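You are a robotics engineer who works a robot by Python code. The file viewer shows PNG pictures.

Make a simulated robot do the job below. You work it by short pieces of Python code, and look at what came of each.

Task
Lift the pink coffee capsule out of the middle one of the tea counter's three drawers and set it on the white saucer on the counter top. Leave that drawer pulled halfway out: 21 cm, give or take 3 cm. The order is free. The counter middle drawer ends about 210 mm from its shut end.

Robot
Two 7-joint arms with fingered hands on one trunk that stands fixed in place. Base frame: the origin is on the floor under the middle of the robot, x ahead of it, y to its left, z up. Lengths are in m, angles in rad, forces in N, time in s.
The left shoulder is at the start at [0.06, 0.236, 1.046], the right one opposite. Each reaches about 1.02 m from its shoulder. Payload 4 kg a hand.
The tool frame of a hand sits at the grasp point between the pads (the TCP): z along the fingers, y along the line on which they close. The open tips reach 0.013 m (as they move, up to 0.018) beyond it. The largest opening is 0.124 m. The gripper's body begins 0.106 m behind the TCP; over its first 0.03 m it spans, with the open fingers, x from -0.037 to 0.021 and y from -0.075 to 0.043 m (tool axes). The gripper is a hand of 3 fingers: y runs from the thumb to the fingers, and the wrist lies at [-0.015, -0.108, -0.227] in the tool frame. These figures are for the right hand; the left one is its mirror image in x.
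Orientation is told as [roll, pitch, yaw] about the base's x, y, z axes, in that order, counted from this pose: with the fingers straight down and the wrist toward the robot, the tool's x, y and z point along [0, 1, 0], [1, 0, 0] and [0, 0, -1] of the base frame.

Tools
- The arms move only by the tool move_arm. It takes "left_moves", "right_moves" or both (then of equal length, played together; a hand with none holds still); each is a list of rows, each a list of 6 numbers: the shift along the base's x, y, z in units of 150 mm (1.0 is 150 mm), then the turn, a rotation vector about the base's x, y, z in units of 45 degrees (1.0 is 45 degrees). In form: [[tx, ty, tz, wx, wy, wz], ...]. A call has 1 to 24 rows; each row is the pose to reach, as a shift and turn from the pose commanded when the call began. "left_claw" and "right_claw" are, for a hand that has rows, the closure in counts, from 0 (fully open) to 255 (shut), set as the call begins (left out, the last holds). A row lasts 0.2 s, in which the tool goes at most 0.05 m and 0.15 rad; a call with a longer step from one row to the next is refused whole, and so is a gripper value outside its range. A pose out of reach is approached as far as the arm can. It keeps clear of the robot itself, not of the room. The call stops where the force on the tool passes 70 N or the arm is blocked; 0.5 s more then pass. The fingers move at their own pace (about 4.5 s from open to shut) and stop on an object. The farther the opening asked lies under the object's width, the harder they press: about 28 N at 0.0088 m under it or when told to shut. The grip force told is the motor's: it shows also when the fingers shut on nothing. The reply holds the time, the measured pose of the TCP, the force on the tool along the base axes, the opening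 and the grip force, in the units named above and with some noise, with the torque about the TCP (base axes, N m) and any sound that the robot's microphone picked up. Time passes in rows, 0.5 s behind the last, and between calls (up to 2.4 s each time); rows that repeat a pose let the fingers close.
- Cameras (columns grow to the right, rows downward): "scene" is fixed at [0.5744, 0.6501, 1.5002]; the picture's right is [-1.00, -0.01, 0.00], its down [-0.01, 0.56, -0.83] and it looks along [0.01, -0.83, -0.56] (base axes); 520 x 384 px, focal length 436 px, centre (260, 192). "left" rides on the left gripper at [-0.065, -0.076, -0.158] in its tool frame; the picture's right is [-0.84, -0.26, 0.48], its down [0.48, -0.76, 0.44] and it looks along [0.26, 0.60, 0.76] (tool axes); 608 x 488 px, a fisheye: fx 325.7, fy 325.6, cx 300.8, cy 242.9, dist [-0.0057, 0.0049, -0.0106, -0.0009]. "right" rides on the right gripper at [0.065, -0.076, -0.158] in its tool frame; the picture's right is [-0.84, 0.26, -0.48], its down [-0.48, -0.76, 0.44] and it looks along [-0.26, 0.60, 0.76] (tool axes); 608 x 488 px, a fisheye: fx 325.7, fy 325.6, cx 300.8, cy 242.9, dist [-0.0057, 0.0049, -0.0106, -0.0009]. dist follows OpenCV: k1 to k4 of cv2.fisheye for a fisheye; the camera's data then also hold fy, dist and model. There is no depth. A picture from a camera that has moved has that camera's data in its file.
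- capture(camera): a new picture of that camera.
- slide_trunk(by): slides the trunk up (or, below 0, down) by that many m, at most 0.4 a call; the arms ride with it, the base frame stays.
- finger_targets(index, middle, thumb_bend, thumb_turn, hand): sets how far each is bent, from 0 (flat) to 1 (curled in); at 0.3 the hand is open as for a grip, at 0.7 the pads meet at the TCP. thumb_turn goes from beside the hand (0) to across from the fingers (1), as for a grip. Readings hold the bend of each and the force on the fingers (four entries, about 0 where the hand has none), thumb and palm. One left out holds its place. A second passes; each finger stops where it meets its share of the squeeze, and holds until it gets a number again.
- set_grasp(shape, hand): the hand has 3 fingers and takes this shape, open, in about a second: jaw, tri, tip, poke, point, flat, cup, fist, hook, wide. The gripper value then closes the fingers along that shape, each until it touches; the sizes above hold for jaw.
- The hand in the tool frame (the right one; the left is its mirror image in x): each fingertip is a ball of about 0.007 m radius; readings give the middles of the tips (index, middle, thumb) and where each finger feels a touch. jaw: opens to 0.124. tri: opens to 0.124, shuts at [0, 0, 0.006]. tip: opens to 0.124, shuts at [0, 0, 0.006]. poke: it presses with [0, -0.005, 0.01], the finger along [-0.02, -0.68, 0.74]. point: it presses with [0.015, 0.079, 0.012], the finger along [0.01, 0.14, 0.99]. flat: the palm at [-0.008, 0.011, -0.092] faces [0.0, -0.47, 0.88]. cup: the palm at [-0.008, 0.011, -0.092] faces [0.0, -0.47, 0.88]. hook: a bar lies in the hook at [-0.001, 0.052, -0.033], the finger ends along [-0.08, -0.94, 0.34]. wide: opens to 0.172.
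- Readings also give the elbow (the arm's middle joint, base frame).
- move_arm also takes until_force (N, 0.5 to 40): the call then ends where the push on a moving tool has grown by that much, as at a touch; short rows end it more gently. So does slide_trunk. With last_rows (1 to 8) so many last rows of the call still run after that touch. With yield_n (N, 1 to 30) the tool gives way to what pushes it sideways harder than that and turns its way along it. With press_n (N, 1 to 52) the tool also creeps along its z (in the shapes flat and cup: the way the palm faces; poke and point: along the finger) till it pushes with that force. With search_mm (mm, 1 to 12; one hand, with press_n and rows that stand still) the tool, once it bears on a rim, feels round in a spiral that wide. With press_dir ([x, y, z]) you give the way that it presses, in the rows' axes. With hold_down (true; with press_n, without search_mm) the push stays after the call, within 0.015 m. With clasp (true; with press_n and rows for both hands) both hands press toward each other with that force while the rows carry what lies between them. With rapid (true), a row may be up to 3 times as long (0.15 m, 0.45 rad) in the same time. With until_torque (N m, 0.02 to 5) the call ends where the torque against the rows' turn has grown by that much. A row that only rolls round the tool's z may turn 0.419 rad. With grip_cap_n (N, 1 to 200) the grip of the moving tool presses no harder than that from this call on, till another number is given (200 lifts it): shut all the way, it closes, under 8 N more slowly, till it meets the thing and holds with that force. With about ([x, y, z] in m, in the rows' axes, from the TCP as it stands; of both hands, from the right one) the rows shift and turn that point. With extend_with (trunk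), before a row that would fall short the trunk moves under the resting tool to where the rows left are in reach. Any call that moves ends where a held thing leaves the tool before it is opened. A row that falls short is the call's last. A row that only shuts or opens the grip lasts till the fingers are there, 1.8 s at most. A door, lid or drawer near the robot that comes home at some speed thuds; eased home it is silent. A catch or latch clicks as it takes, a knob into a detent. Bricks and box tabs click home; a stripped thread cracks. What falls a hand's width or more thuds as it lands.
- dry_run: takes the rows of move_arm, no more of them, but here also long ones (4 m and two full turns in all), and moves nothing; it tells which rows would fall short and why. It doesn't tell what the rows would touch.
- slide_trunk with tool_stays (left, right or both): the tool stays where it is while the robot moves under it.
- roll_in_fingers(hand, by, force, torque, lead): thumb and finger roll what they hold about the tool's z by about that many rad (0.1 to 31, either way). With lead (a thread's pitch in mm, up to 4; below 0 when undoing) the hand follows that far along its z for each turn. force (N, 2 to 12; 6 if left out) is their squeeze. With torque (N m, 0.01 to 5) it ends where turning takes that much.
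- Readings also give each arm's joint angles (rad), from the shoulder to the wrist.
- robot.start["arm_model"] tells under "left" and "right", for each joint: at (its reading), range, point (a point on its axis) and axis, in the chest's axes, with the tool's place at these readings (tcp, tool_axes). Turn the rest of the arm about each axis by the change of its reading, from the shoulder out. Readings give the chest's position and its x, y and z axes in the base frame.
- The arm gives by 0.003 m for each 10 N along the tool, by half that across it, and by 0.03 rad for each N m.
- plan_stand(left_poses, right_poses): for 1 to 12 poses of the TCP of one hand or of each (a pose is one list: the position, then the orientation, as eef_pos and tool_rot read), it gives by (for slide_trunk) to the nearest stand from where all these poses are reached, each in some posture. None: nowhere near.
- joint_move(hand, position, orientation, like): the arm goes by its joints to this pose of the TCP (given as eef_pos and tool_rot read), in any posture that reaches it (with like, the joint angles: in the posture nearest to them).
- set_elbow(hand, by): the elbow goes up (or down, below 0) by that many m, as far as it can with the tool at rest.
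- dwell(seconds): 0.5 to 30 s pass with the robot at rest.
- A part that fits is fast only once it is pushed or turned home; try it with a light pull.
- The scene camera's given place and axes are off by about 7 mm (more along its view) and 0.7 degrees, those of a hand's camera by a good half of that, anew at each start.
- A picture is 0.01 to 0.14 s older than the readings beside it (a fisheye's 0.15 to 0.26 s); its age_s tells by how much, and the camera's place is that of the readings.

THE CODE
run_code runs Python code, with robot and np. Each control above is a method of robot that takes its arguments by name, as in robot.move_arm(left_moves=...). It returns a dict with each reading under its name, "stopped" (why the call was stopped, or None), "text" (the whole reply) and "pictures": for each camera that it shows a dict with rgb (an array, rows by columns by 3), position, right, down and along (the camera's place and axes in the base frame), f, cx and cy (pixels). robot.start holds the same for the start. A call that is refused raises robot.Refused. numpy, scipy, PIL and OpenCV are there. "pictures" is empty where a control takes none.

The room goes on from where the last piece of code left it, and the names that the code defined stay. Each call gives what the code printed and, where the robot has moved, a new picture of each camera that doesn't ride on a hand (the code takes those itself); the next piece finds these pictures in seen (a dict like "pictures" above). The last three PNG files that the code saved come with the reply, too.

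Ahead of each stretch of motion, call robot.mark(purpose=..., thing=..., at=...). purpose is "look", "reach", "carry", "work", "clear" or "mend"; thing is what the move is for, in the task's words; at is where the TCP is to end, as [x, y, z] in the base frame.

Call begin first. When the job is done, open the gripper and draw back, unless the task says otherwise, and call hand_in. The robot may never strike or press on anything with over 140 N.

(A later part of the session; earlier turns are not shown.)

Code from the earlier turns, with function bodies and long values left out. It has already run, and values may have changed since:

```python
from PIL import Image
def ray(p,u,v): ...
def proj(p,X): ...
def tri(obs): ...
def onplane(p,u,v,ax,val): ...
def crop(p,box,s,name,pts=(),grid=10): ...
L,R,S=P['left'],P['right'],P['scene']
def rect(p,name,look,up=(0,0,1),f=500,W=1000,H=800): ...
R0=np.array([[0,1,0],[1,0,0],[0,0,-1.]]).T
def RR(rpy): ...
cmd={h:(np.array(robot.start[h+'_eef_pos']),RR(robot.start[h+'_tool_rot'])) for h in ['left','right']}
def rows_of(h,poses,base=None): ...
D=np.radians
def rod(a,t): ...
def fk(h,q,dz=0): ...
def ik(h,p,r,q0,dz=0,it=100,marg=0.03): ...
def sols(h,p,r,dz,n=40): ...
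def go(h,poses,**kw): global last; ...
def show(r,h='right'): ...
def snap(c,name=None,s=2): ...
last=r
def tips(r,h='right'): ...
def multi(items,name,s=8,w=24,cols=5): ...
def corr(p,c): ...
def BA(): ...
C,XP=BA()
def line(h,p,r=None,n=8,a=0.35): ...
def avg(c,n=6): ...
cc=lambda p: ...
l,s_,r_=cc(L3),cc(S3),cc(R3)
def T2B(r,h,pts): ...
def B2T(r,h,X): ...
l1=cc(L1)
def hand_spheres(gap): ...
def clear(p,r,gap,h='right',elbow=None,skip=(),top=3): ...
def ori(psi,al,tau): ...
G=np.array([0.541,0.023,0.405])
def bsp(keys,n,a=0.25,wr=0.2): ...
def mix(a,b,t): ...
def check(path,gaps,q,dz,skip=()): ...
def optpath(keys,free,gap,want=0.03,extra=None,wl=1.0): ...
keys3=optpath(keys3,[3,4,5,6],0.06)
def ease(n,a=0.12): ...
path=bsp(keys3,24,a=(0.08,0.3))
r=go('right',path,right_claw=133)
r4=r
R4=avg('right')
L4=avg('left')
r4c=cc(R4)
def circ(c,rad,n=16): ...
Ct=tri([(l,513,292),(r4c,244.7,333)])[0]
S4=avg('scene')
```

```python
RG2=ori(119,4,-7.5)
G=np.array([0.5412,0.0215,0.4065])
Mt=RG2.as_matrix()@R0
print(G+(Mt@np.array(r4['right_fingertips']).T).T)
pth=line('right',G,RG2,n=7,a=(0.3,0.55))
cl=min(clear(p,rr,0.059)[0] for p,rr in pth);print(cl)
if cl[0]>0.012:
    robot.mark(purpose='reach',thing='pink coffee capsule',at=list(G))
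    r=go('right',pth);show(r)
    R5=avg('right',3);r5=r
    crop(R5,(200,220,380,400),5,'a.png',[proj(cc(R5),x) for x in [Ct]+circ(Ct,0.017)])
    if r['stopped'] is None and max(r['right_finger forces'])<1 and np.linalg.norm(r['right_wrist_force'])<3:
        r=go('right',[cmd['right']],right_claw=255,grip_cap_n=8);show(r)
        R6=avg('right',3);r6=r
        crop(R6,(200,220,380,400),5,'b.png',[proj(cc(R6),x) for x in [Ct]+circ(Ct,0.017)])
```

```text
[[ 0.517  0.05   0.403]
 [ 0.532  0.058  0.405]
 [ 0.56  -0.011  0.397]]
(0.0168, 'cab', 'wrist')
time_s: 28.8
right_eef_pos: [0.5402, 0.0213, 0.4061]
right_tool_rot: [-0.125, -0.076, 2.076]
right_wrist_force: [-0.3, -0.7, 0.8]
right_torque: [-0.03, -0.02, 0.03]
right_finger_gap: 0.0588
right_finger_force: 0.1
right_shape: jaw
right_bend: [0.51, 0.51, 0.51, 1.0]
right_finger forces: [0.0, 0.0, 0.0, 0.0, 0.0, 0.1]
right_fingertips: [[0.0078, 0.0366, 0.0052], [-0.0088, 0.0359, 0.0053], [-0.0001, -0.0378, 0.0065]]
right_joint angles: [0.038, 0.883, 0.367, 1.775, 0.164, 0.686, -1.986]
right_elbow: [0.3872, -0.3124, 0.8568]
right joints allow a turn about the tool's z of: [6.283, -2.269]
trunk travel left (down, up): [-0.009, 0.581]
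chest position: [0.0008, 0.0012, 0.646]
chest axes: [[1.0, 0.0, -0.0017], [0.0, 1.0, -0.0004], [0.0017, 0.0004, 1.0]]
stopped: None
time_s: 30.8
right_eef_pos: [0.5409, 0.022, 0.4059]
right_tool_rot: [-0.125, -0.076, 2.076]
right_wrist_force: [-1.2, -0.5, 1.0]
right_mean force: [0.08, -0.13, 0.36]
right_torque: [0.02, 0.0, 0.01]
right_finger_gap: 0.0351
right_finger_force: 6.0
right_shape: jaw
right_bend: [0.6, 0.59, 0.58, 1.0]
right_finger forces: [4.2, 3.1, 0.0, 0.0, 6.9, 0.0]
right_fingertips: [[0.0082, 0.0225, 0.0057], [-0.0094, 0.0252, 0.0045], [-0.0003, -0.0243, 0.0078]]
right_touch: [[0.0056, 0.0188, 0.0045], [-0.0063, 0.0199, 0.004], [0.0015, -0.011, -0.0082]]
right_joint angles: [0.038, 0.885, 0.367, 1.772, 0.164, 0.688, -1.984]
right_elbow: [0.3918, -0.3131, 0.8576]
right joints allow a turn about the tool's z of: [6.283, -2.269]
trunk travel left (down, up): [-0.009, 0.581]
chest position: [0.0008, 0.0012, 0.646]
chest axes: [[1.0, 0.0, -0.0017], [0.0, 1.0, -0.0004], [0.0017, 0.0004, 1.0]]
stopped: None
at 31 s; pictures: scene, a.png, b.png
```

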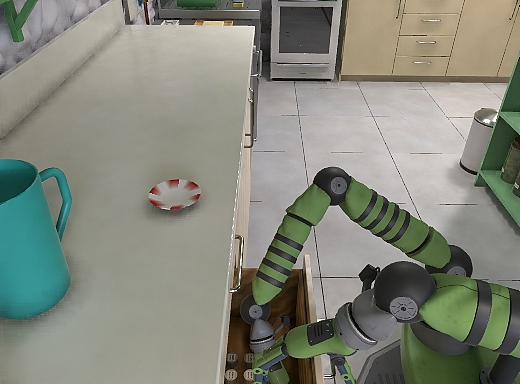

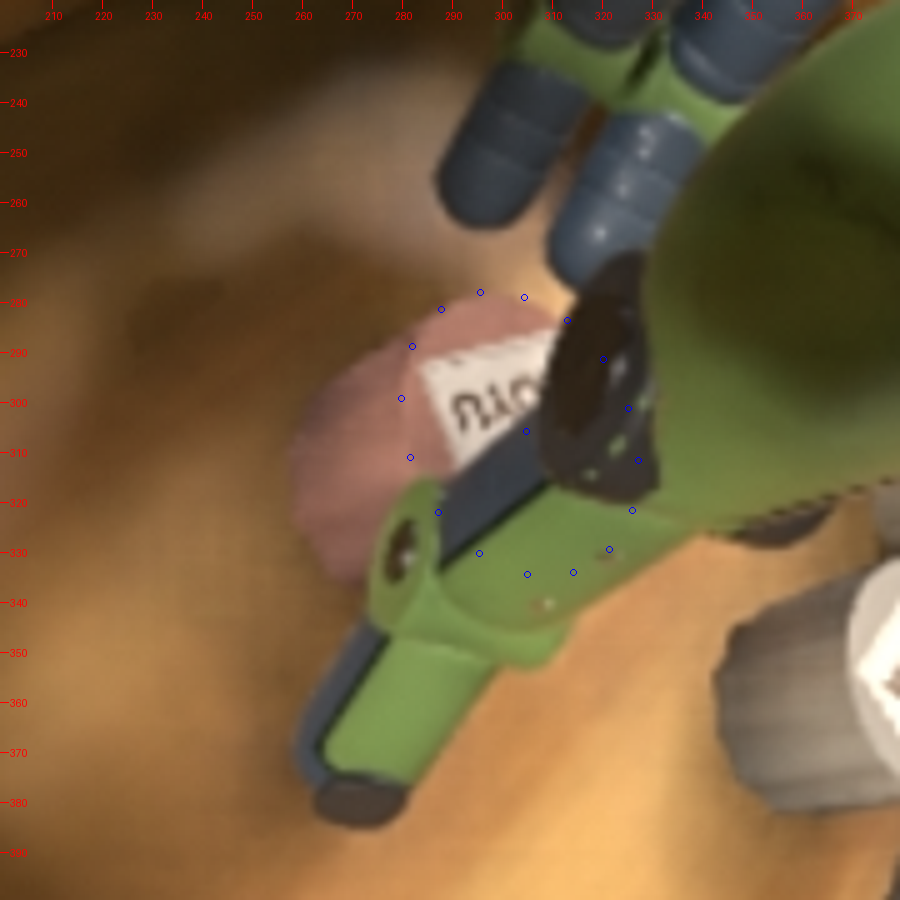

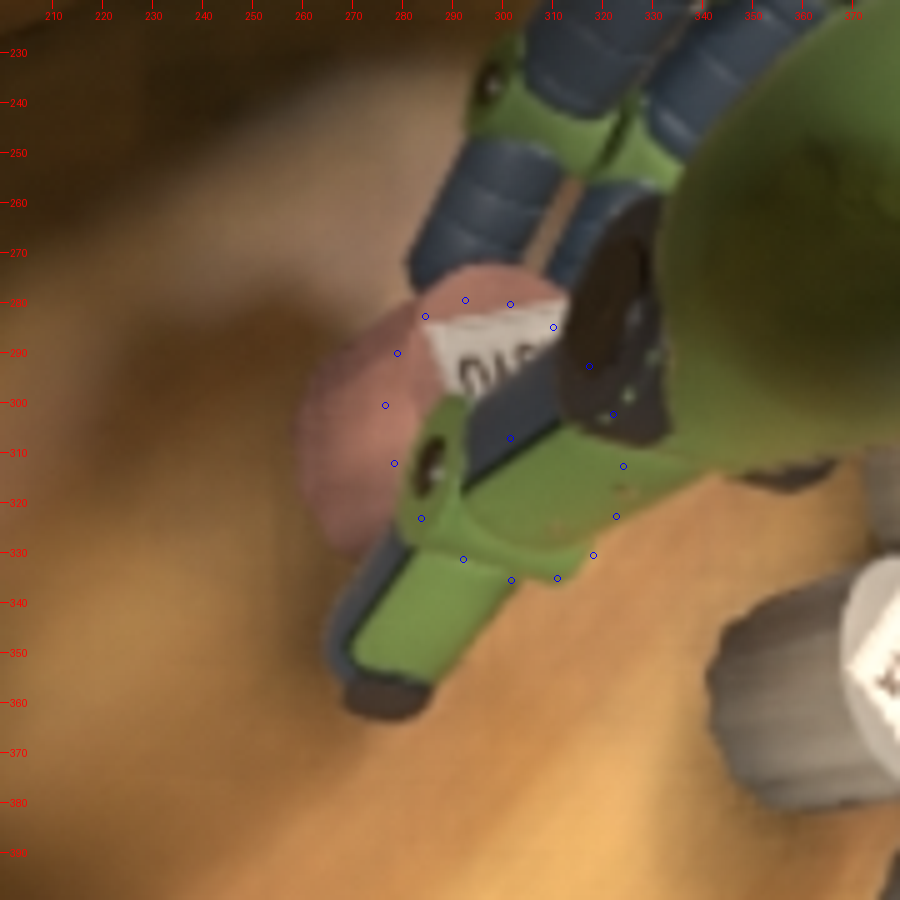

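```python
RU=ori(65,4,-7.5);U=np.array([0.52,-0.03,0.81])
keys=[(G,RG2),(G+[0,0,0.04],RG2),([0.55,0.018,0.54],ori(110,2,-10)),([0.54,0.005,0.63],ori(95,2,-8)),([0.53,-0.012,0.73],ori(80,4,-7.5)),(U,RU)]
keys=optpath(keys,[2,3,4],0.036,extra=[[0,0.005,0.008,0.023]])
for p,rr in keys: print(p,np.degrees(rr.as_euler('xyz')))
up=bsp(keys,22,a=(0.35,0.25))
q=check(up,[0.036]*22,np.array(last['right_joint angles']),-0.4)
print(robot.dry_run(right_moves=rows_of('right',up))['text'])
RP=ori(35,4,-7.5)
print(robot.dry_run(right_moves=rows_of('right',up[1::2]+[([0.65,-0.055,0.81],mix(RU,RP,.6)),([0.748,-0.071,0.79],RP),([0.748,-0.071,0.745],RP)]))['text'])
q,e=ik('right',[0.748,-0.071,1.0],RP,q,-0.15);print(q,e,fk('right',q,-0.15)[2][[3,5]])
```

```text
[0.541 0.021 0.406] [ -7.5  -4.  119. ]
[0.541 0.021 0.446] [ -7.5  -4.  119. ]
[0.567 0.012 0.567] [-13.847   6.807 110.418]
[ 0.557 -0.001  0.657] [-17.034   6.163  95.7  ]
[ 0.54  -0.015  0.735] [-13.891   0.984  80.714]
[ 0.52 -0.03  0.81] [-7.5 -4.  65. ]
[0.541 0.021 0.409] step 0.002 0.00 [ 0.04  0.88  0.37  1.78  0.16  0.68 -1.98] 0.0 [(0.0168, 'cab', 'wrist'), (0.0206, 'fwall', 'cam')]
[0.541 0.021 0.414] step 0.006 0.00 [ 0.03  0.87  0.37  1.78  0.16  0.69 -1.98] 0.0 [(0.017, 'cab', 'wrist'), (0.0205, 'fwall', 'cam')]
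[0.542 0.021 0.424] step 0.010 0.01 [ 0.03  0.85  0.37  1.78  0.17  0.7  -1.97] 0.0 [(0.0176, 'cab', 'wrist'), (0.02, 'fwall', 'cam')]
[0.543 0.021 0.438] step 0.014 0.01 [ 0.02  0.82  0.37  1.79  0.17  0.7  -1.95] 0.0 [(0.019, 'fwall', 'cam'), (0.0192, 'cab', 'wrist')]
[0.545 0.02  0.455] step 0.017 0.02 [-0.    0.79  0.36  1.79  0.17  0.71 -1.92] 0.0 [(0.018, 'fwall', 'cam'), (0.0219, 'cab', 'wrist')]
[0.548 0.019 0.476] step 0.021 0.03 [-0.02  0.74  0.35  1.8   0.17  0.71 -1.89] 0.0 [(0.0251, 'fwall', 'cam'), (0.026, 'cab', 'wrist')]
[0.552 0.017 0.5  ] step 0.024 0.04 [-0.06  0.69  0.34  1.8   0.16  0.71 -1.84] 0.0 [(0.0288, 'fwall', 'palm'), (0.0317, 'cab', 'wrist')]
[0.556 0.015 0.527] step 0.028 0.06 [-0.1   0.63  0.32  1.81  0.15  0.71 -1.78] 0.0 [(0.0335, 'fwall', 'finger'), (0.0392, 'cab', 'wrist')]
[0.559 0.012 0.555] step 0.028 0.06 [-0.14  0.57  0.3   1.81  0.13  0.71 -1.71] 0.0 [(0.0389, 'tophandle', 'wrist'), (0.0403, 'fwall', 'finger')]
[0.561 0.009 0.582] step 0.028 0.06 [-0.18  0.52  0.27  1.81  0.12  0.7  -1.64] 0.0 [(0.0296, 'tophandle', 'wrist'), (0.0486, 'fwall', 'finger')]
[0.561 0.006 0.61 ] step 0.028 0.07 [-0.22  0.46  0.25  1.81  0.1   0.7  -1.56] 0.0 [(0.033, 'tophandle', 'wrist'), (0.0605, 'fwall', 'finger')]
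[0.558 0.002 0.636] step 0.027 0.07 [-0.25  0.41  0.22  1.82  0.1   0.7  -1.47] 0.0 [(0.0445, 'tophandle', 'wrist'), (0.0714, 'fwall', 'finger')]
[ 0.554 -0.002  0.662] step 0.026 0.08 [-0.28  0.36  0.2   1.82  0.1   0.71 -1.38] 0.0 [(0.05, 'tophandle', 'flange'), (0.0796, 'cab', 'flange')]
[ 0.55  -0.007  0.687] step 0.026 0.08 [-0.31  0.31  0.18  1.81  0.09  0.72 -1.29] 0.0 [(0.0512, 'tophandle', 'flange'), (0.0838, 'counter', 'wrist')]
[ 0.545 -0.011  0.711] step 0.025 0.09 [-0.33  0.27  0.16  1.81  0.09  0.73 -1.19] 0.0 [(0.0564, 'tophandle', 'flange'), (0.0854, 'cab', 'finger')]
[ 0.539 -0.015  0.735] step 0.025 0.09 [-0.36  0.23  0.15  1.79  0.08  0.75 -1.09] 0.0 [(0.0647, 'tophandle', 'flange'), (0.0873, 'cab', 'finger')]
[ 0.533 -0.02   0.758] step 0.024 0.09 [-0.38  0.19  0.13  1.78  0.07  0.77 -0.99] 0.0 [(0.0655, 'tophandle', 'finger'), (0.0894, 'cab', 'finger')]
[ 0.529 -0.023  0.777] step 0.020 0.08 [-0.4   0.17  0.12  1.76  0.06  0.79 -0.9 ] 0.0 [(0.0615, 'tophandle', 'finger'), (0.091, 'counter', 'flange')]
[ 0.525 -0.026  0.791] step 0.015 0.06 [-0.41  0.14  0.11  1.75  0.05  0.8  -0.83] 0.0 [(0.0584, 'tophandle', 'finger'), (0.0928, 'cab', 'finger')]
[ 0.522 -0.028  0.802] step 0.011 0.04 [-0.42  0.13  0.11  1.74  0.04  0.81 -0.78] 0.0 [(0.0573, 'tophandle', 'finger'), (0.0902, 'counter', 'palm')]
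[ 0.521 -0.03   0.808] step 0.007 0.03 [-0.42  0.12  0.11  1.74  0.04  0.82 -0.75] 0.0 [(0.0574, 'tophandle', 'finger'), (0.0886, 'counter', 'palm')]
[ 0.52 -0.03  0.81] step 0.002 0.01 [-0.42  0.12  0.11  1.73  0.04  0.82 -0.74] 0.0 [(0.0575, 'tophandle', 'finger'), (0.0882, 'counter', 'palm')]
every row is in reach
right fingertips at the last pose, as now bent (base frame): [[0.523, -0.005, 0.806], [0.539, -0.011, 0.808], [0.511, -0.052, 0.8]]
every row is in reach
right fingertips at the last pose, as now bent (base frame): [[0.763, -0.051, 0.741], [0.773, -0.064, 0.743], [0.729, -0.085, 0.735]]
[-0.394  0.563 -0.074  1.247 -0.221  0.733 -0.305] 3.504419472611946e-05 [[ 0.288 -0.258  1.224]
 [ 0.639 -0.13   1.219]]
at 31 s; pictures: scene
```

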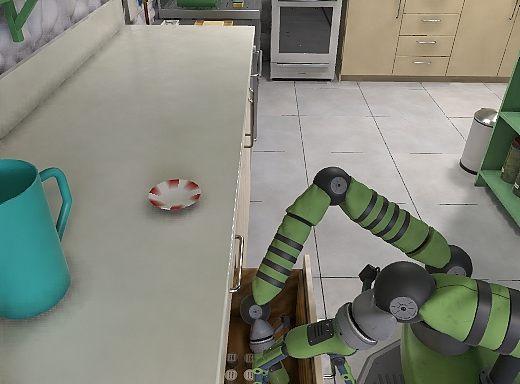

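```python
robot.mark(purpose='carry',thing='pink coffee capsule',at=[0.749,-0.071,1.002])
r=go('right',up);show(r)
if r['stopped'] is None and r['right_finger_gap']>0.025:
    r=robot.slide_trunk(by=0.25);show(r);last=r
    cmd['right']=(cmd['right'][0]+[0,0,0.25],cmd['right'][1])
r7=r
R7=avg('right',3);L7=avg('left',3);S7=avg('scene',3)
for p,n in [(R7,'a.png'),(L7,'b.png')]: Image.fromarray(p['rgb']).resize((1216,976),Image.LANCZOS).save(n)
crop(R7,(200,220,380,400),5,'c.png')
```

```text
time_s: 35.6
right_eef_pos: [0.5208, -0.0312, 0.8106]
right_tool_rot: [-0.129, -0.075, 1.137]
right_wrist_force: [1.0, 0.2, 0.3]
right_torque: [-0.03, 0.01, 0.03]
right_finger_gap: 0.0335
right_finger_force: 6.1
right_shape: jaw
right_bend: [0.59, 0.59, 0.59, 1.0]
right_finger forces: [3.3, 2.4, 0.0, 0.1, 5.9, 0.0]
right_fingertips: [[0.0081, 0.0237, 0.0049], [-0.0094, 0.0252, 0.0045], [0.001, -0.0246, 0.0078]]
right_touch: [[0.0063, 0.0179, 0.0043], [-0.0058, 0.0203, 0.0035], [0.0016, -0.0114, -0.0082]]
right_joint angles: [-0.405, 0.119, 0.126, 1.731, 0.038, 0.824, -0.742]
right_elbow: [0.1369, -0.3334, 1.0259]
right joints allow a turn about the tool's z of: [3.142, -1.745]
trunk travel left (down, up): [-0.009, 0.581]
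chest position: [0.0004, 0.0012, 0.6459]
chest axes: [[1.0, 0.0, -0.0011], [0.0, 1.0, -0.0002], [0.0011, 0.0002, 1.0]]
stopped: None
time_s: 39.2
right_eef_pos: [0.521, -0.0298, 1.0603]
right_tool_rot: [-0.129, -0.075, 1.139]
right_wrist_force: [-0.5, 0.0, 0.2]
right_torque: [0.0, -0.02, -0.01]
right_finger_gap: 0.0335
right_finger_force: 5.6
right_shape: jaw
right_bend: [0.59, 0.59, 0.59, 1.0]
right_finger forces: [3.2, 2.4, 0.1, 0.0, 5.9, 0.0]
right_fingertips: [[0.0081, 0.0237, 0.0049], [-0.0094, 0.0252, 0.0045], [0.001, -0.0246, 0.0078]]
right_touch: [[0.0053, 0.0197, 0.0052], [-0.006, 0.02, 0.0036], [0.002, -0.0105, -0.0071]]
right_joint angles: [-0.428, 0.12, 0.099, 1.731, 0.044, 0.82, -0.747]
right_elbow: [0.136, -0.332, 1.2768]
trunk travel left (down, up): [-0.259, 0.331]
chest position: [0.0016, 0.0011, 0.8968]
chest axes: [[1.0, 0.0, -0.0011], [0.0, 1.0, -0.0003], [0.0011, 0.0003, 1.0]]
stopped: None
at 39 s; pictures: scene, a.png, b.png, c.png
```

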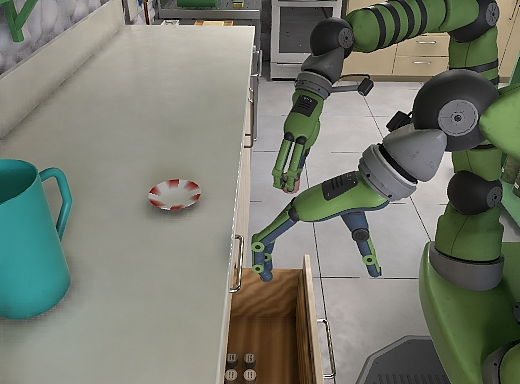

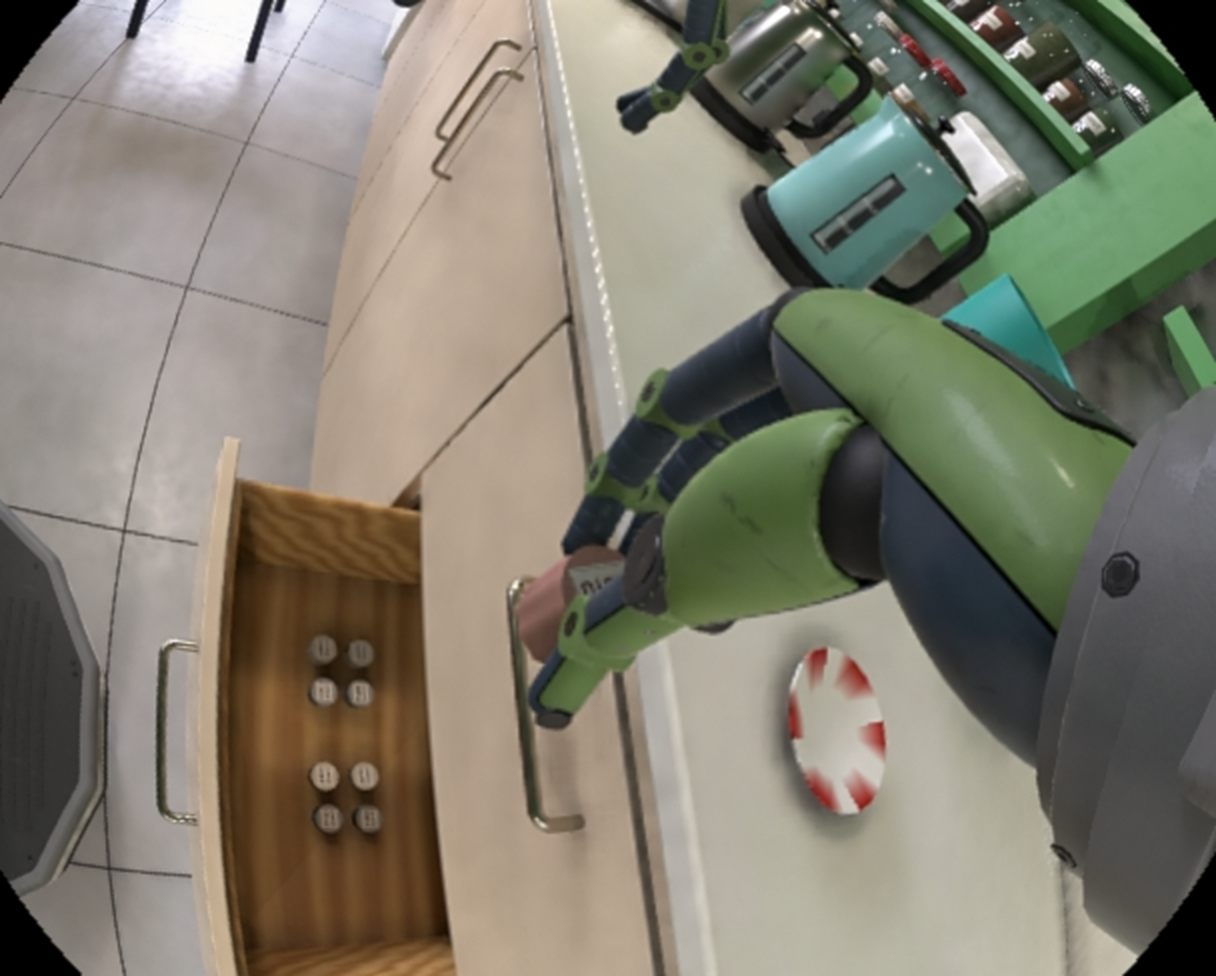

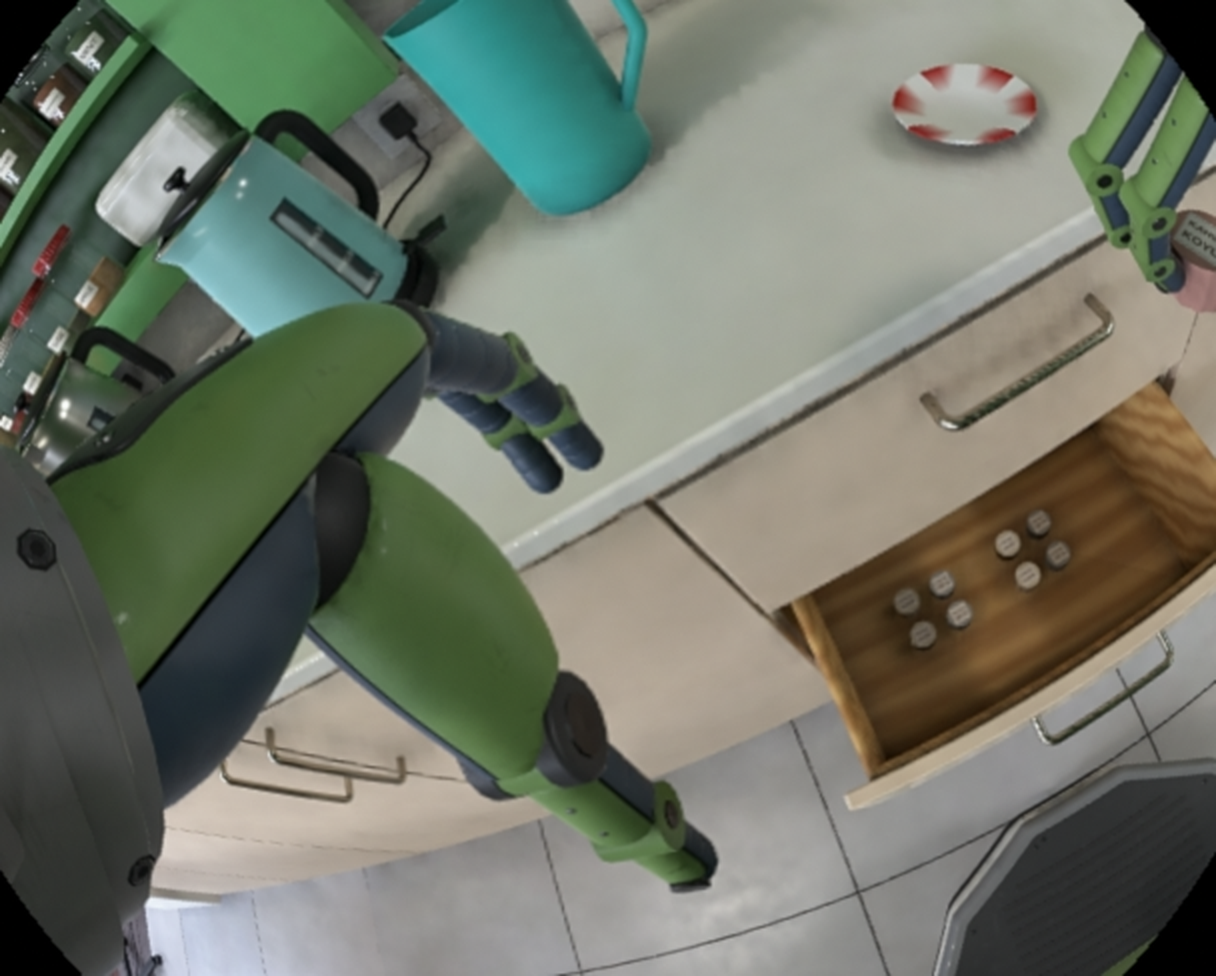

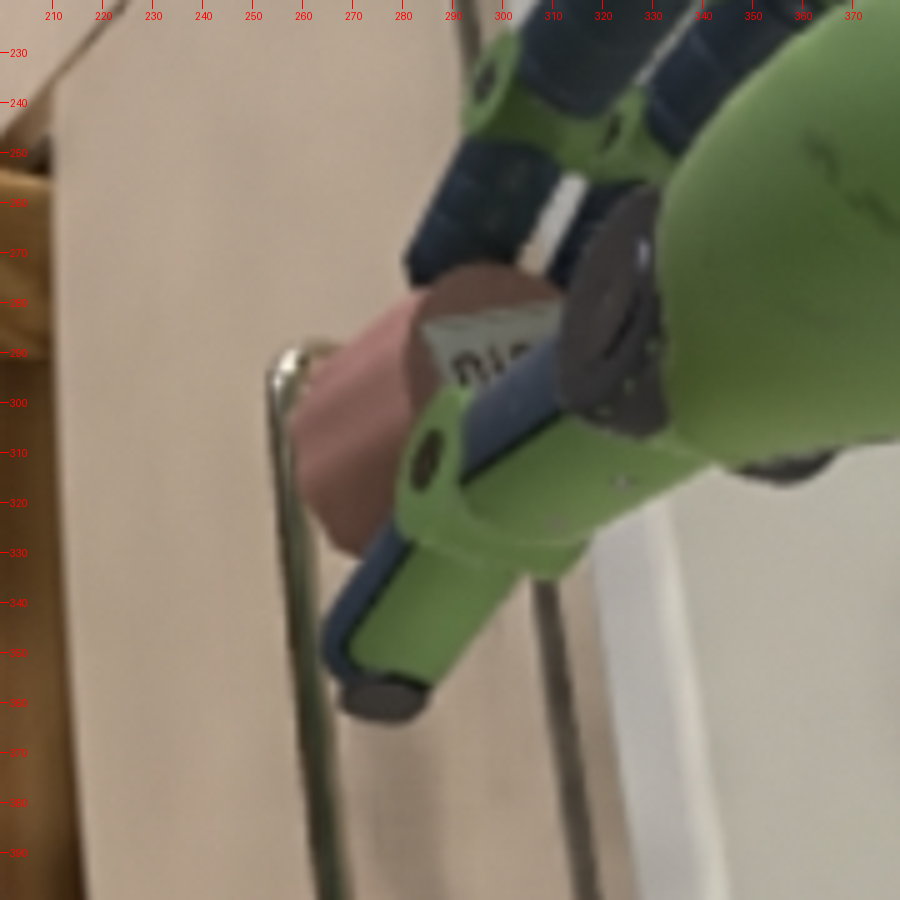

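```python
l7,r7c=cc(L7),cc(R7)
Sc=np.mean([XP[k] for k in ['s1','s2','s3','s4']],0);print(Sc)
pts=[XP[k] for k in ['s1','s2','s3','s4']]+circ([Sc[0],Sc[1],0.983],0.03,4)
crop(L7,(435,20,530,85),12,'a.png',[proj(l7,x) for x in pts])
crop(R7,(380,315,460,415),10,'b.png',[proj(r7c,x) for x in pts])
top=T2B(r7,'right',[[0.0015,0.005,-0.0072]])[0];print(top-np.array(r7['right_eef_pos']))
crop(S7,(260,160,315,205),16,'c.png',[proj(s_,x) for x in circ(top,0.017)+circ(top-[0,0,0.029],0.0145)])
for z in [0.965,0.97,0.975,0.98]:
    print(z,[onplane(p,u,v,2,z)[0] for p,u,v in [(cc(L),490,209),(cc(R),43,217),(cc(R),210,317),(s_,230,253),(l1,200,43),(r7c,342,420)]])
```

```text
[ 0.752 -0.069  0.993]
[-0.     0.005  0.007]
0.965 [np.float64(0.6378), np.float64(0.6332), np.float64(0.6335), np.float64(0.6302), np.float64(0.6005), np.float64(0.6355)]
0.97 [np.float64(0.6353), np.float64(0.6315), np.float64(0.6318), np.float64(0.6297), np.float64(0.5778), np.float64(0.6307)]
0.975 [np.float64(0.6328), np.float64(0.6298), np.float64(0.6302), np.float64(0.6291), np.float64(0.555), np.float64(0.6259)]
0.98 [np.float64(0.6304), np.float64(0.6282), np.float64(0.6285), np.float64(0.6286), np.float64(0.5323), np.float64(0.6211)]
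at 39 s; pictures: a.png, b.png, c.png
```

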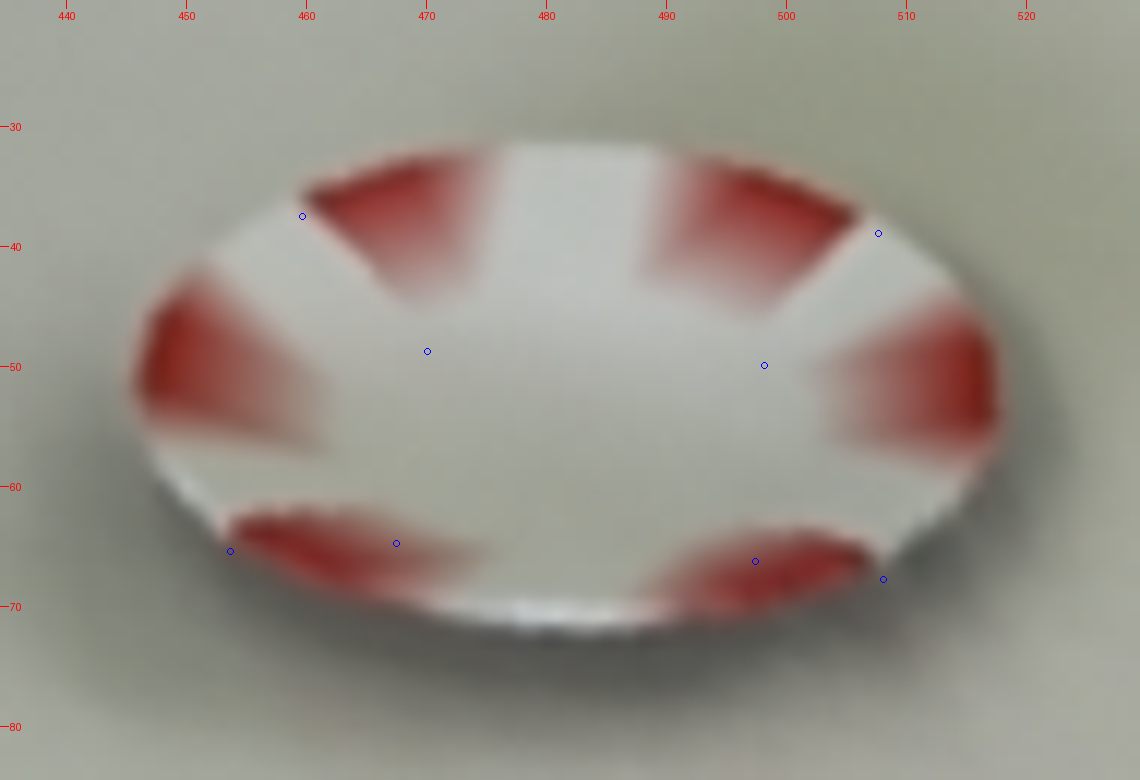

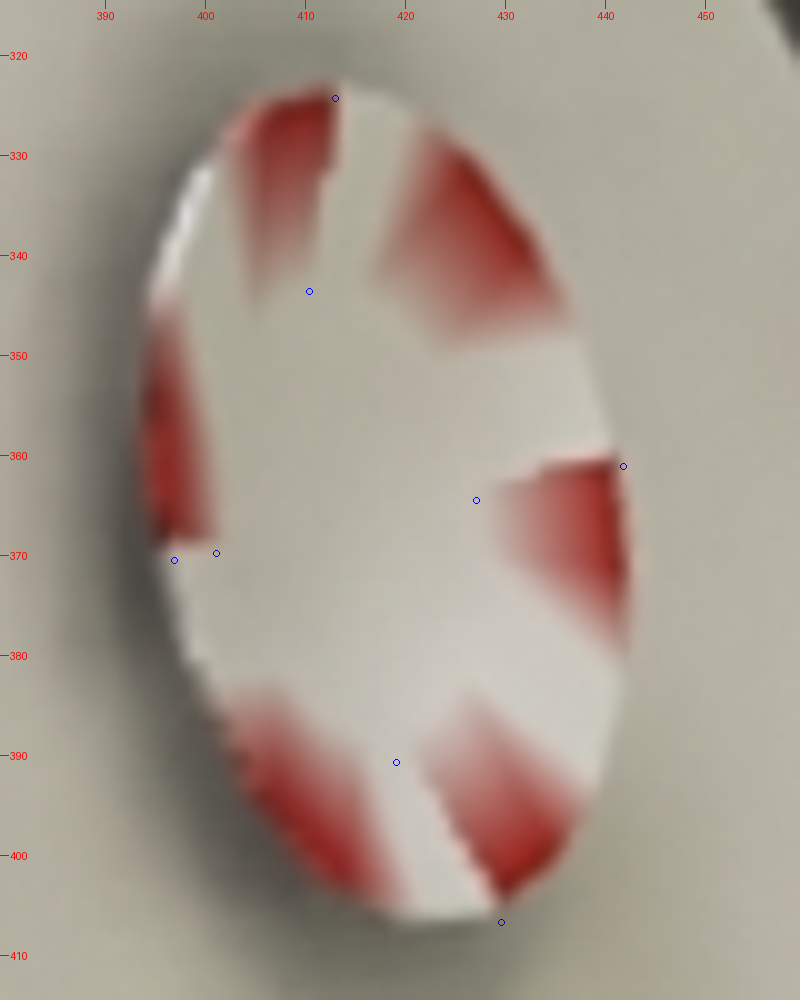

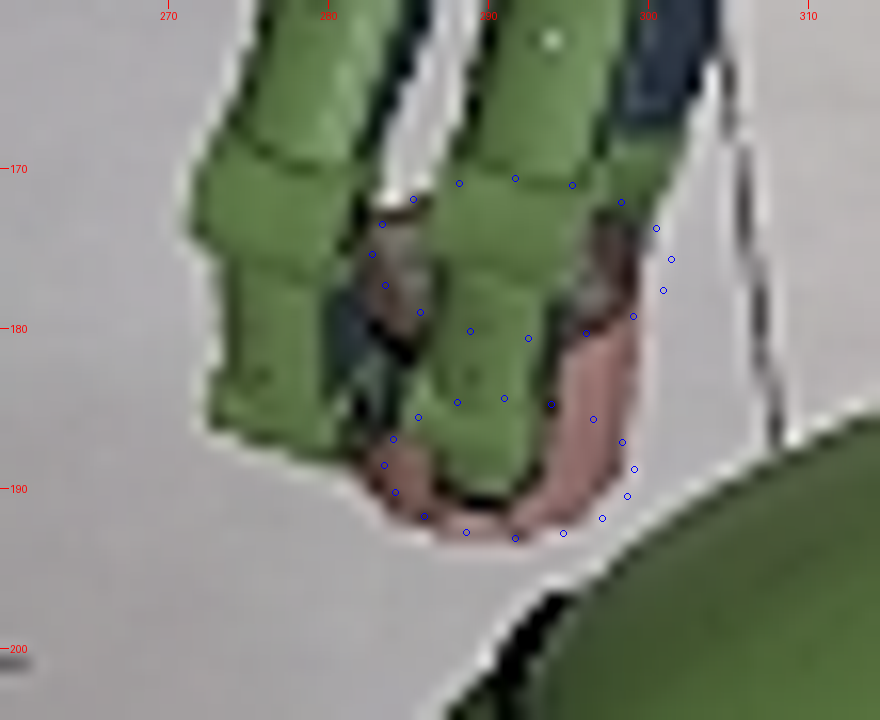

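```python
for p,ax,uv in [(r7c,0,[(429.3,405),(425,397.5),(421,389.5),(413.7,323),(410.5,340)]),(l7,1,[(459.3,36),(468.5,45)]),(l7,0,[(506.7,37),(498,46)]),(s_,1,[(148,192.5),(160,195.3),(200.3,193.3),(190,196)])]:
    print([(onplane(p,u,v,ax,Sc[ax])-[Sc[0],Sc[1],0]).round(4).tolist() for u,v in uv])
RP=ori(40,1,-7.5);Mp=RP.as_matrix()@R0
Mg=RR(r6['right_tool_rot']).as_matrix()@R0
bot_t=np.array([0.0005,0.005,-0.0072])+Mg.T@[0,0,-0.0295]
yd=np.array([np.cos(D(40)),np.sin(D(40)),0])
Pl=np.r_[Sc[:2],0.980]+0.004*yd-Mp@bot_t;print(bot_t,Pl)
p0=cmd['right'][0]
keys=[(p0,RU),([0.62,-0.048,1.068],mix(RU,RP,0.45)),([Pl[0]-0.005,Pl[1]+0.001,1.066],RP),(Pl+[0,0,0.03],RP),(Pl+[0,0,0.008],RP)]
pth=bsp(keys,16,a=(0.3,0.55))
print(np.array([p for p,_ in pth]))
robot.mark(purpose='carry',thing='pink coffee capsule',at=list(Pl))
r=go('right',pth);show(r);r8=r
R8=avg('right',3);L8=avg('left',3);S8=avg('scene',3)
b=T2B(r8,'right',[bot_t])[0];print('bottom',b)
crop(R8,(170,220,380,420),5,'a.png',[proj(cc(R8),x) for x in circ(b,0.0145,8)+[XP[k] for k in ['s1','s2','s3','s4']]])
crop(L8,(435,0,540,85),11,'b.png',[proj(cc(L8),x) for x in circ(b,0.0145,8)])
crop(S8,(135,155,215,220),13,'c.png',[proj(s_,x) for x in circ(b,0.0145,8)])
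```

```text
[[-0.0, -0.0497, 0.9938], [-0.0, -0.0396, 0.9896], [-0.0, -0.0289, 0.9859], [-0.0, 0.0536, 0.9938], [-0.0, 0.0344, 0.9842]]
[[0.0519, -0.0, 0.9965], [0.0322, -0.0, 0.9888]]
[[-0.0, -0.0504, 0.9979], [-0.0, -0.0307, 0.9896]]
[[0.0526, -0.0, 0.9938], [0.0292, -0.0, 0.9874], [-0.0527, -0.0, 0.9939], [-0.0314, -0.0, 0.9868]]
[0.004 0.003 0.022] [ 0.753 -0.07   1.002]
[[ 0.523 -0.031  1.06 ]
 [ 0.532 -0.032  1.061]
 [ 0.547 -0.035  1.062]
 [ 0.567 -0.038  1.063]
 [ 0.594 -0.043  1.065]
 [ 0.622 -0.048  1.065]
 [ 0.65  -0.053  1.065]
 [ 0.678 -0.057  1.064]
 [ 0.702 -0.061  1.061]
 [ 0.723 -0.064  1.057]
 [ 0.739 -0.067  1.049]
 [ 0.749 -0.069  1.038]
 [ 0.753 -0.069  1.026]
 [ 0.753 -0.07   1.017]
 [ 0.753 -0.07   1.012]
 [ 0.753 -0.07   1.01 ]]
time_s: 43.6
right_eef_pos: [0.7534, -0.0676, 1.0108]
right_tool_rot: [-0.132, -0.021, 0.698]
right_wrist_force: [-0.1, 0.1, -0.9]
right_torque: [0.0, -0.02, -0.02]
right_finger_gap: 0.0329
right_finger_force: 5.3
right_shape: jaw
right_bend: [0.59, 0.59, 0.6, 1.0]
right_finger forces: [3.4, 1.8, 0.0, 0.0, 5.4, 0.0]
right_fingertips: [[0.0081, 0.0237, 0.0049], [-0.0094, 0.0252, 0.0045], [0.0014, -0.024, 0.0079]]
right_touch: [[0.0062, 0.0195, 0.0054], [-0.0061, 0.0197, 0.0047], [0.0019, -0.01, -0.0077]]
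right_joint angles: [-0.384, 0.614, -0.066, 1.114, -0.148, 0.867, -0.442]
right_elbow: [0.301, -0.2504, 1.2114]
right joints allow a turn about the tool's z of: [2.094, -0.698]
trunk travel left (down, up): [-0.259, 0.331]
chest position: [0.0021, 0.0013, 0.8968]
chest axes: [[1.0, 0.0, -0.0017], [0.0, 1.0, -0.0004], [0.0017, 0.0004, 1.0]]
stopped: None
bottom [ 0.755 -0.065  0.989]
at 44 s; pictures: scene, a.png, b.png, c.png
```

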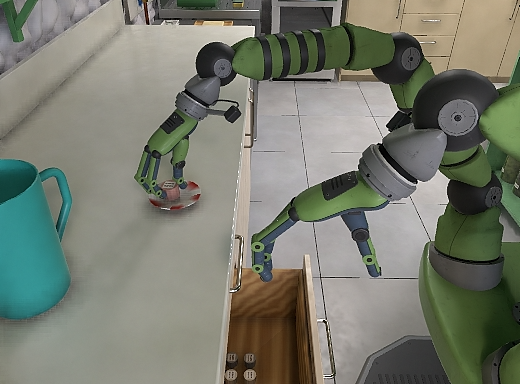

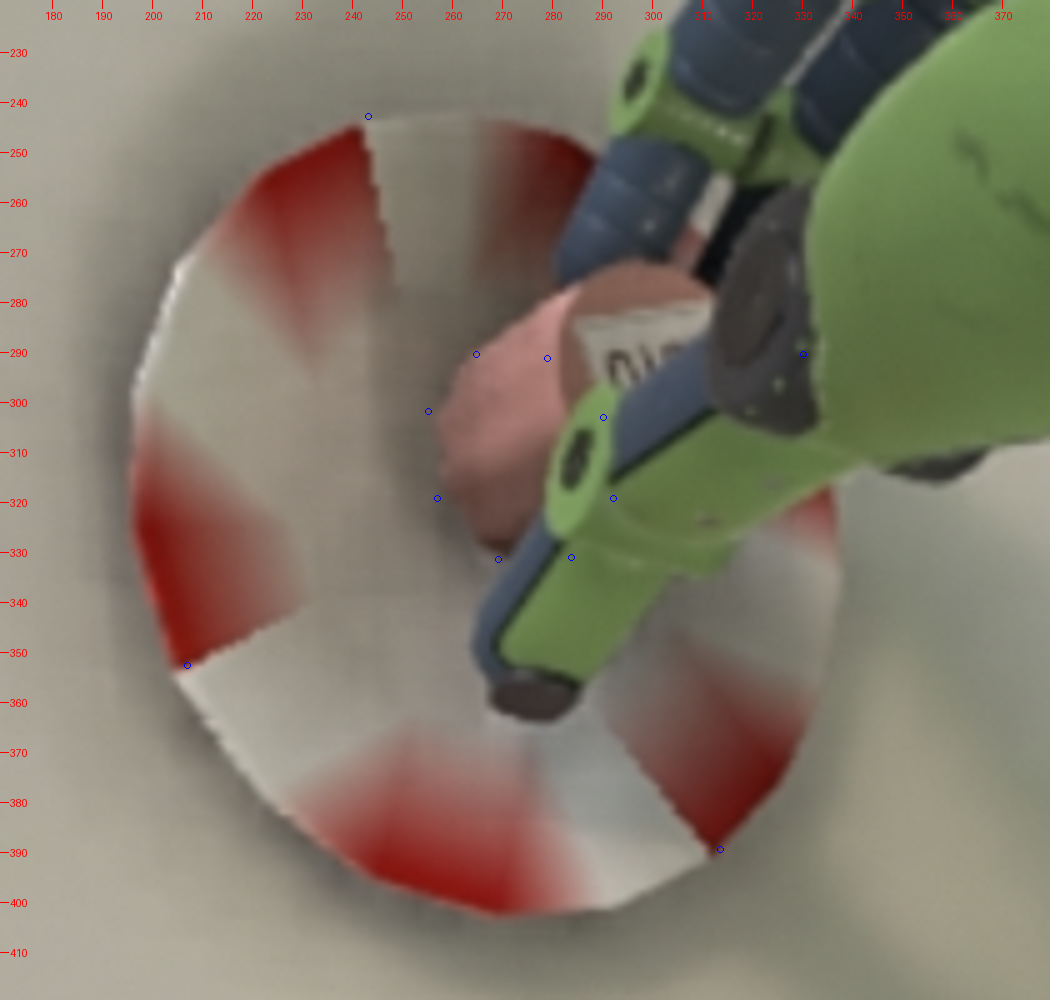

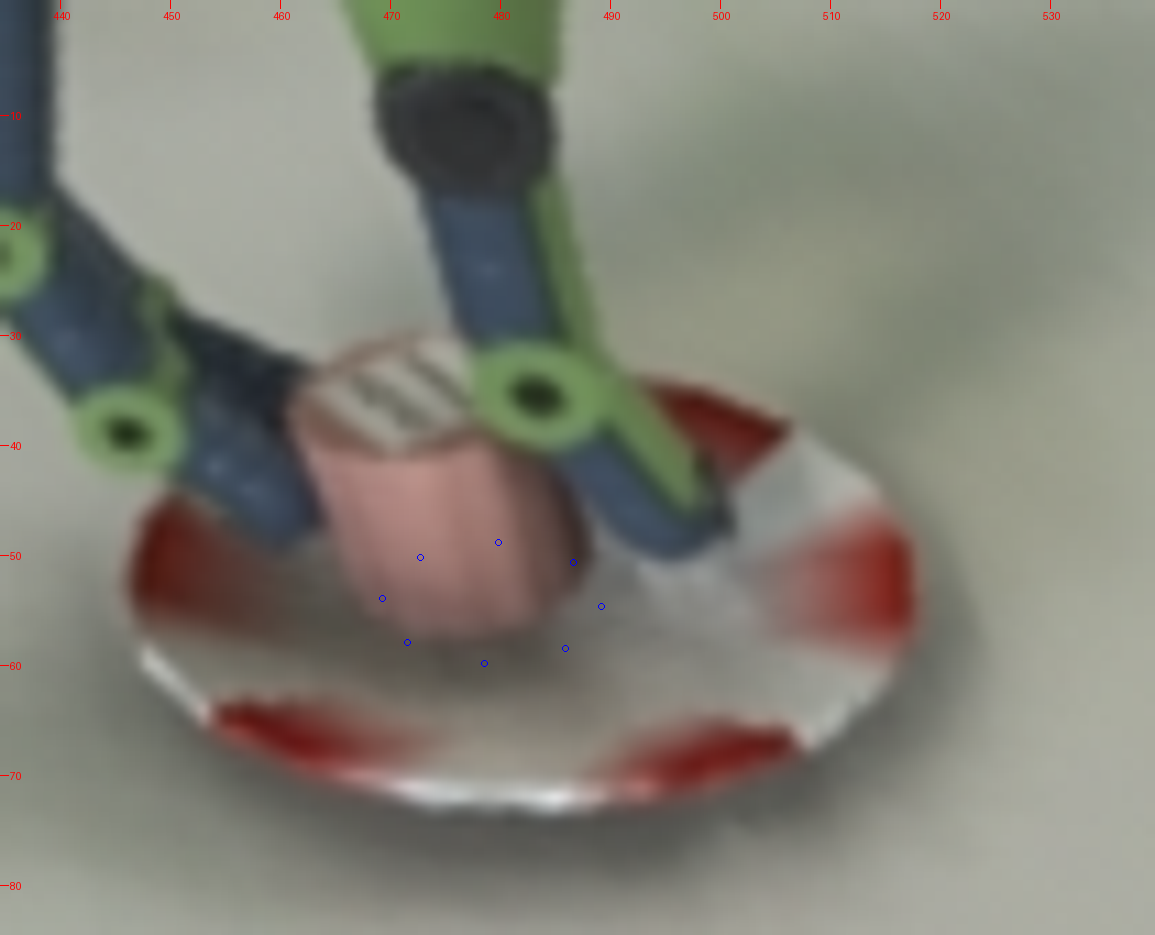

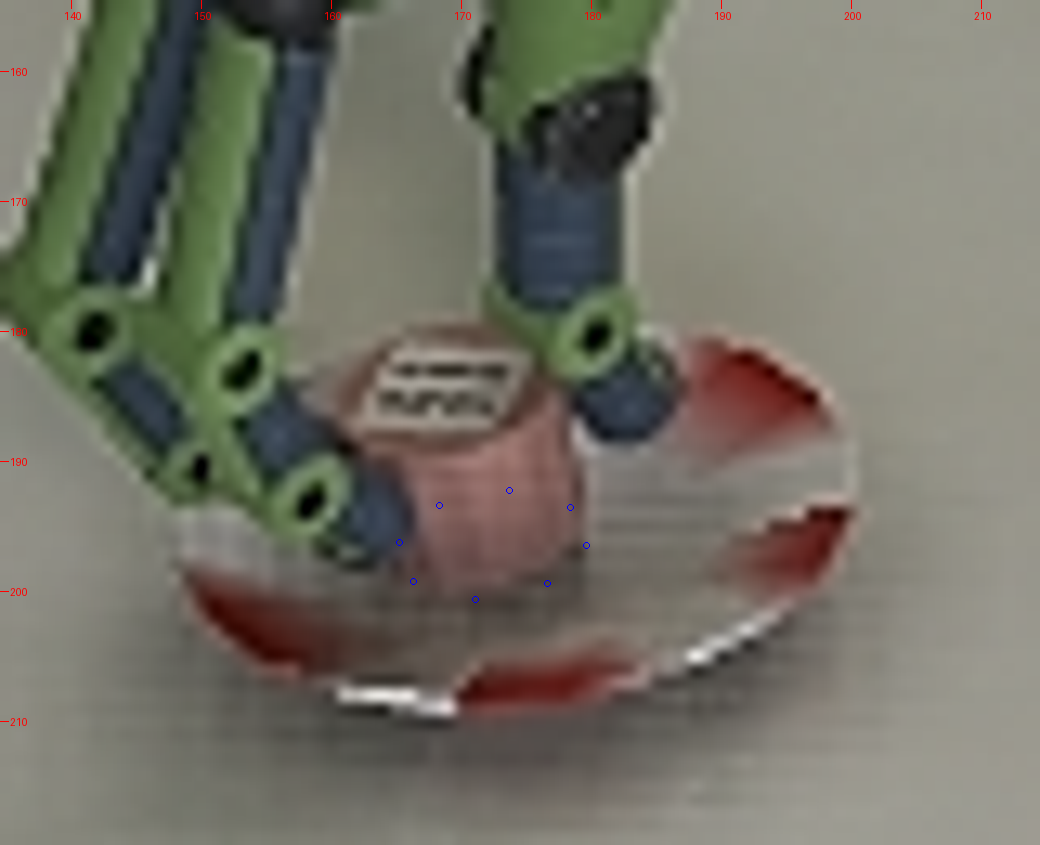

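```python
p0,rr=cmd['right']
r=go('right',[(p0-[0,0,0.0012*i],rr) for i in range(1,12)],until_force=1.5);show(r);r9=r
R9=avg('right',3);L9=avg('left',3);S9=avg('scene',3)
crop(R9,(170,220,380,420),5,'a.png')
crop(L9,(435,0,540,85),11,'b.png')
crop(S9,(135,155,215,220),13,'c.png')
```

```text
time_s: 45.1
right_eef_pos: [0.7532, -0.0694, 1.009]
right_tool_rot: [-0.132, -0.021, 0.698]
right_wrist_force: [-0.8, 0.2, 1.4]
right_torque: [0.0, 0.01, -0.04]
right_finger_gap: 0.0328
right_finger_force: 5.7
right_shape: jaw
right_bend: [0.59, 0.59, 0.6, 1.0]
right_finger forces: [3.5, 1.9, 0.0, 0.0, 5.7, 0.1]
right_fingertips: [[0.0081, 0.0237, 0.0049], [-0.0094, 0.0252, 0.0045], [0.0014, -0.024, 0.0079]]
right_touch: [[0.0061, 0.019, 0.0052], [-0.0058, 0.0199, 0.0046], [0.0019, -0.0106, -0.0078]]
right_joint angles: [-0.384, 0.613, -0.066, 1.122, -0.148, 0.859, -0.442]
right_elbow: [0.301, -0.2504, 1.2114]
right joints allow a turn about the tool's z of: [2.094, -0.873]
trunk travel left (down, up): [-0.259, 0.331]
chest position: [0.0021, 0.0013, 0.8968]
chest axes: [[1.0, 0.0, -0.0016], [0.0, 1.0, -0.0004], [0.0016, 0.0004, 1.0]]
stopped in row 5 (right hand): the force on the tool changed by as much as was asked; the commanded pose now lies on the row's line, as far along as the tool got
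stopped: stopped in row 5 (right hand): the force on the tool changed by as much as was asked; the commanded pose now lies on the row's line, as far along as the tool got
at 45 s; pictures: scene, a.png, b.png, c.png
```

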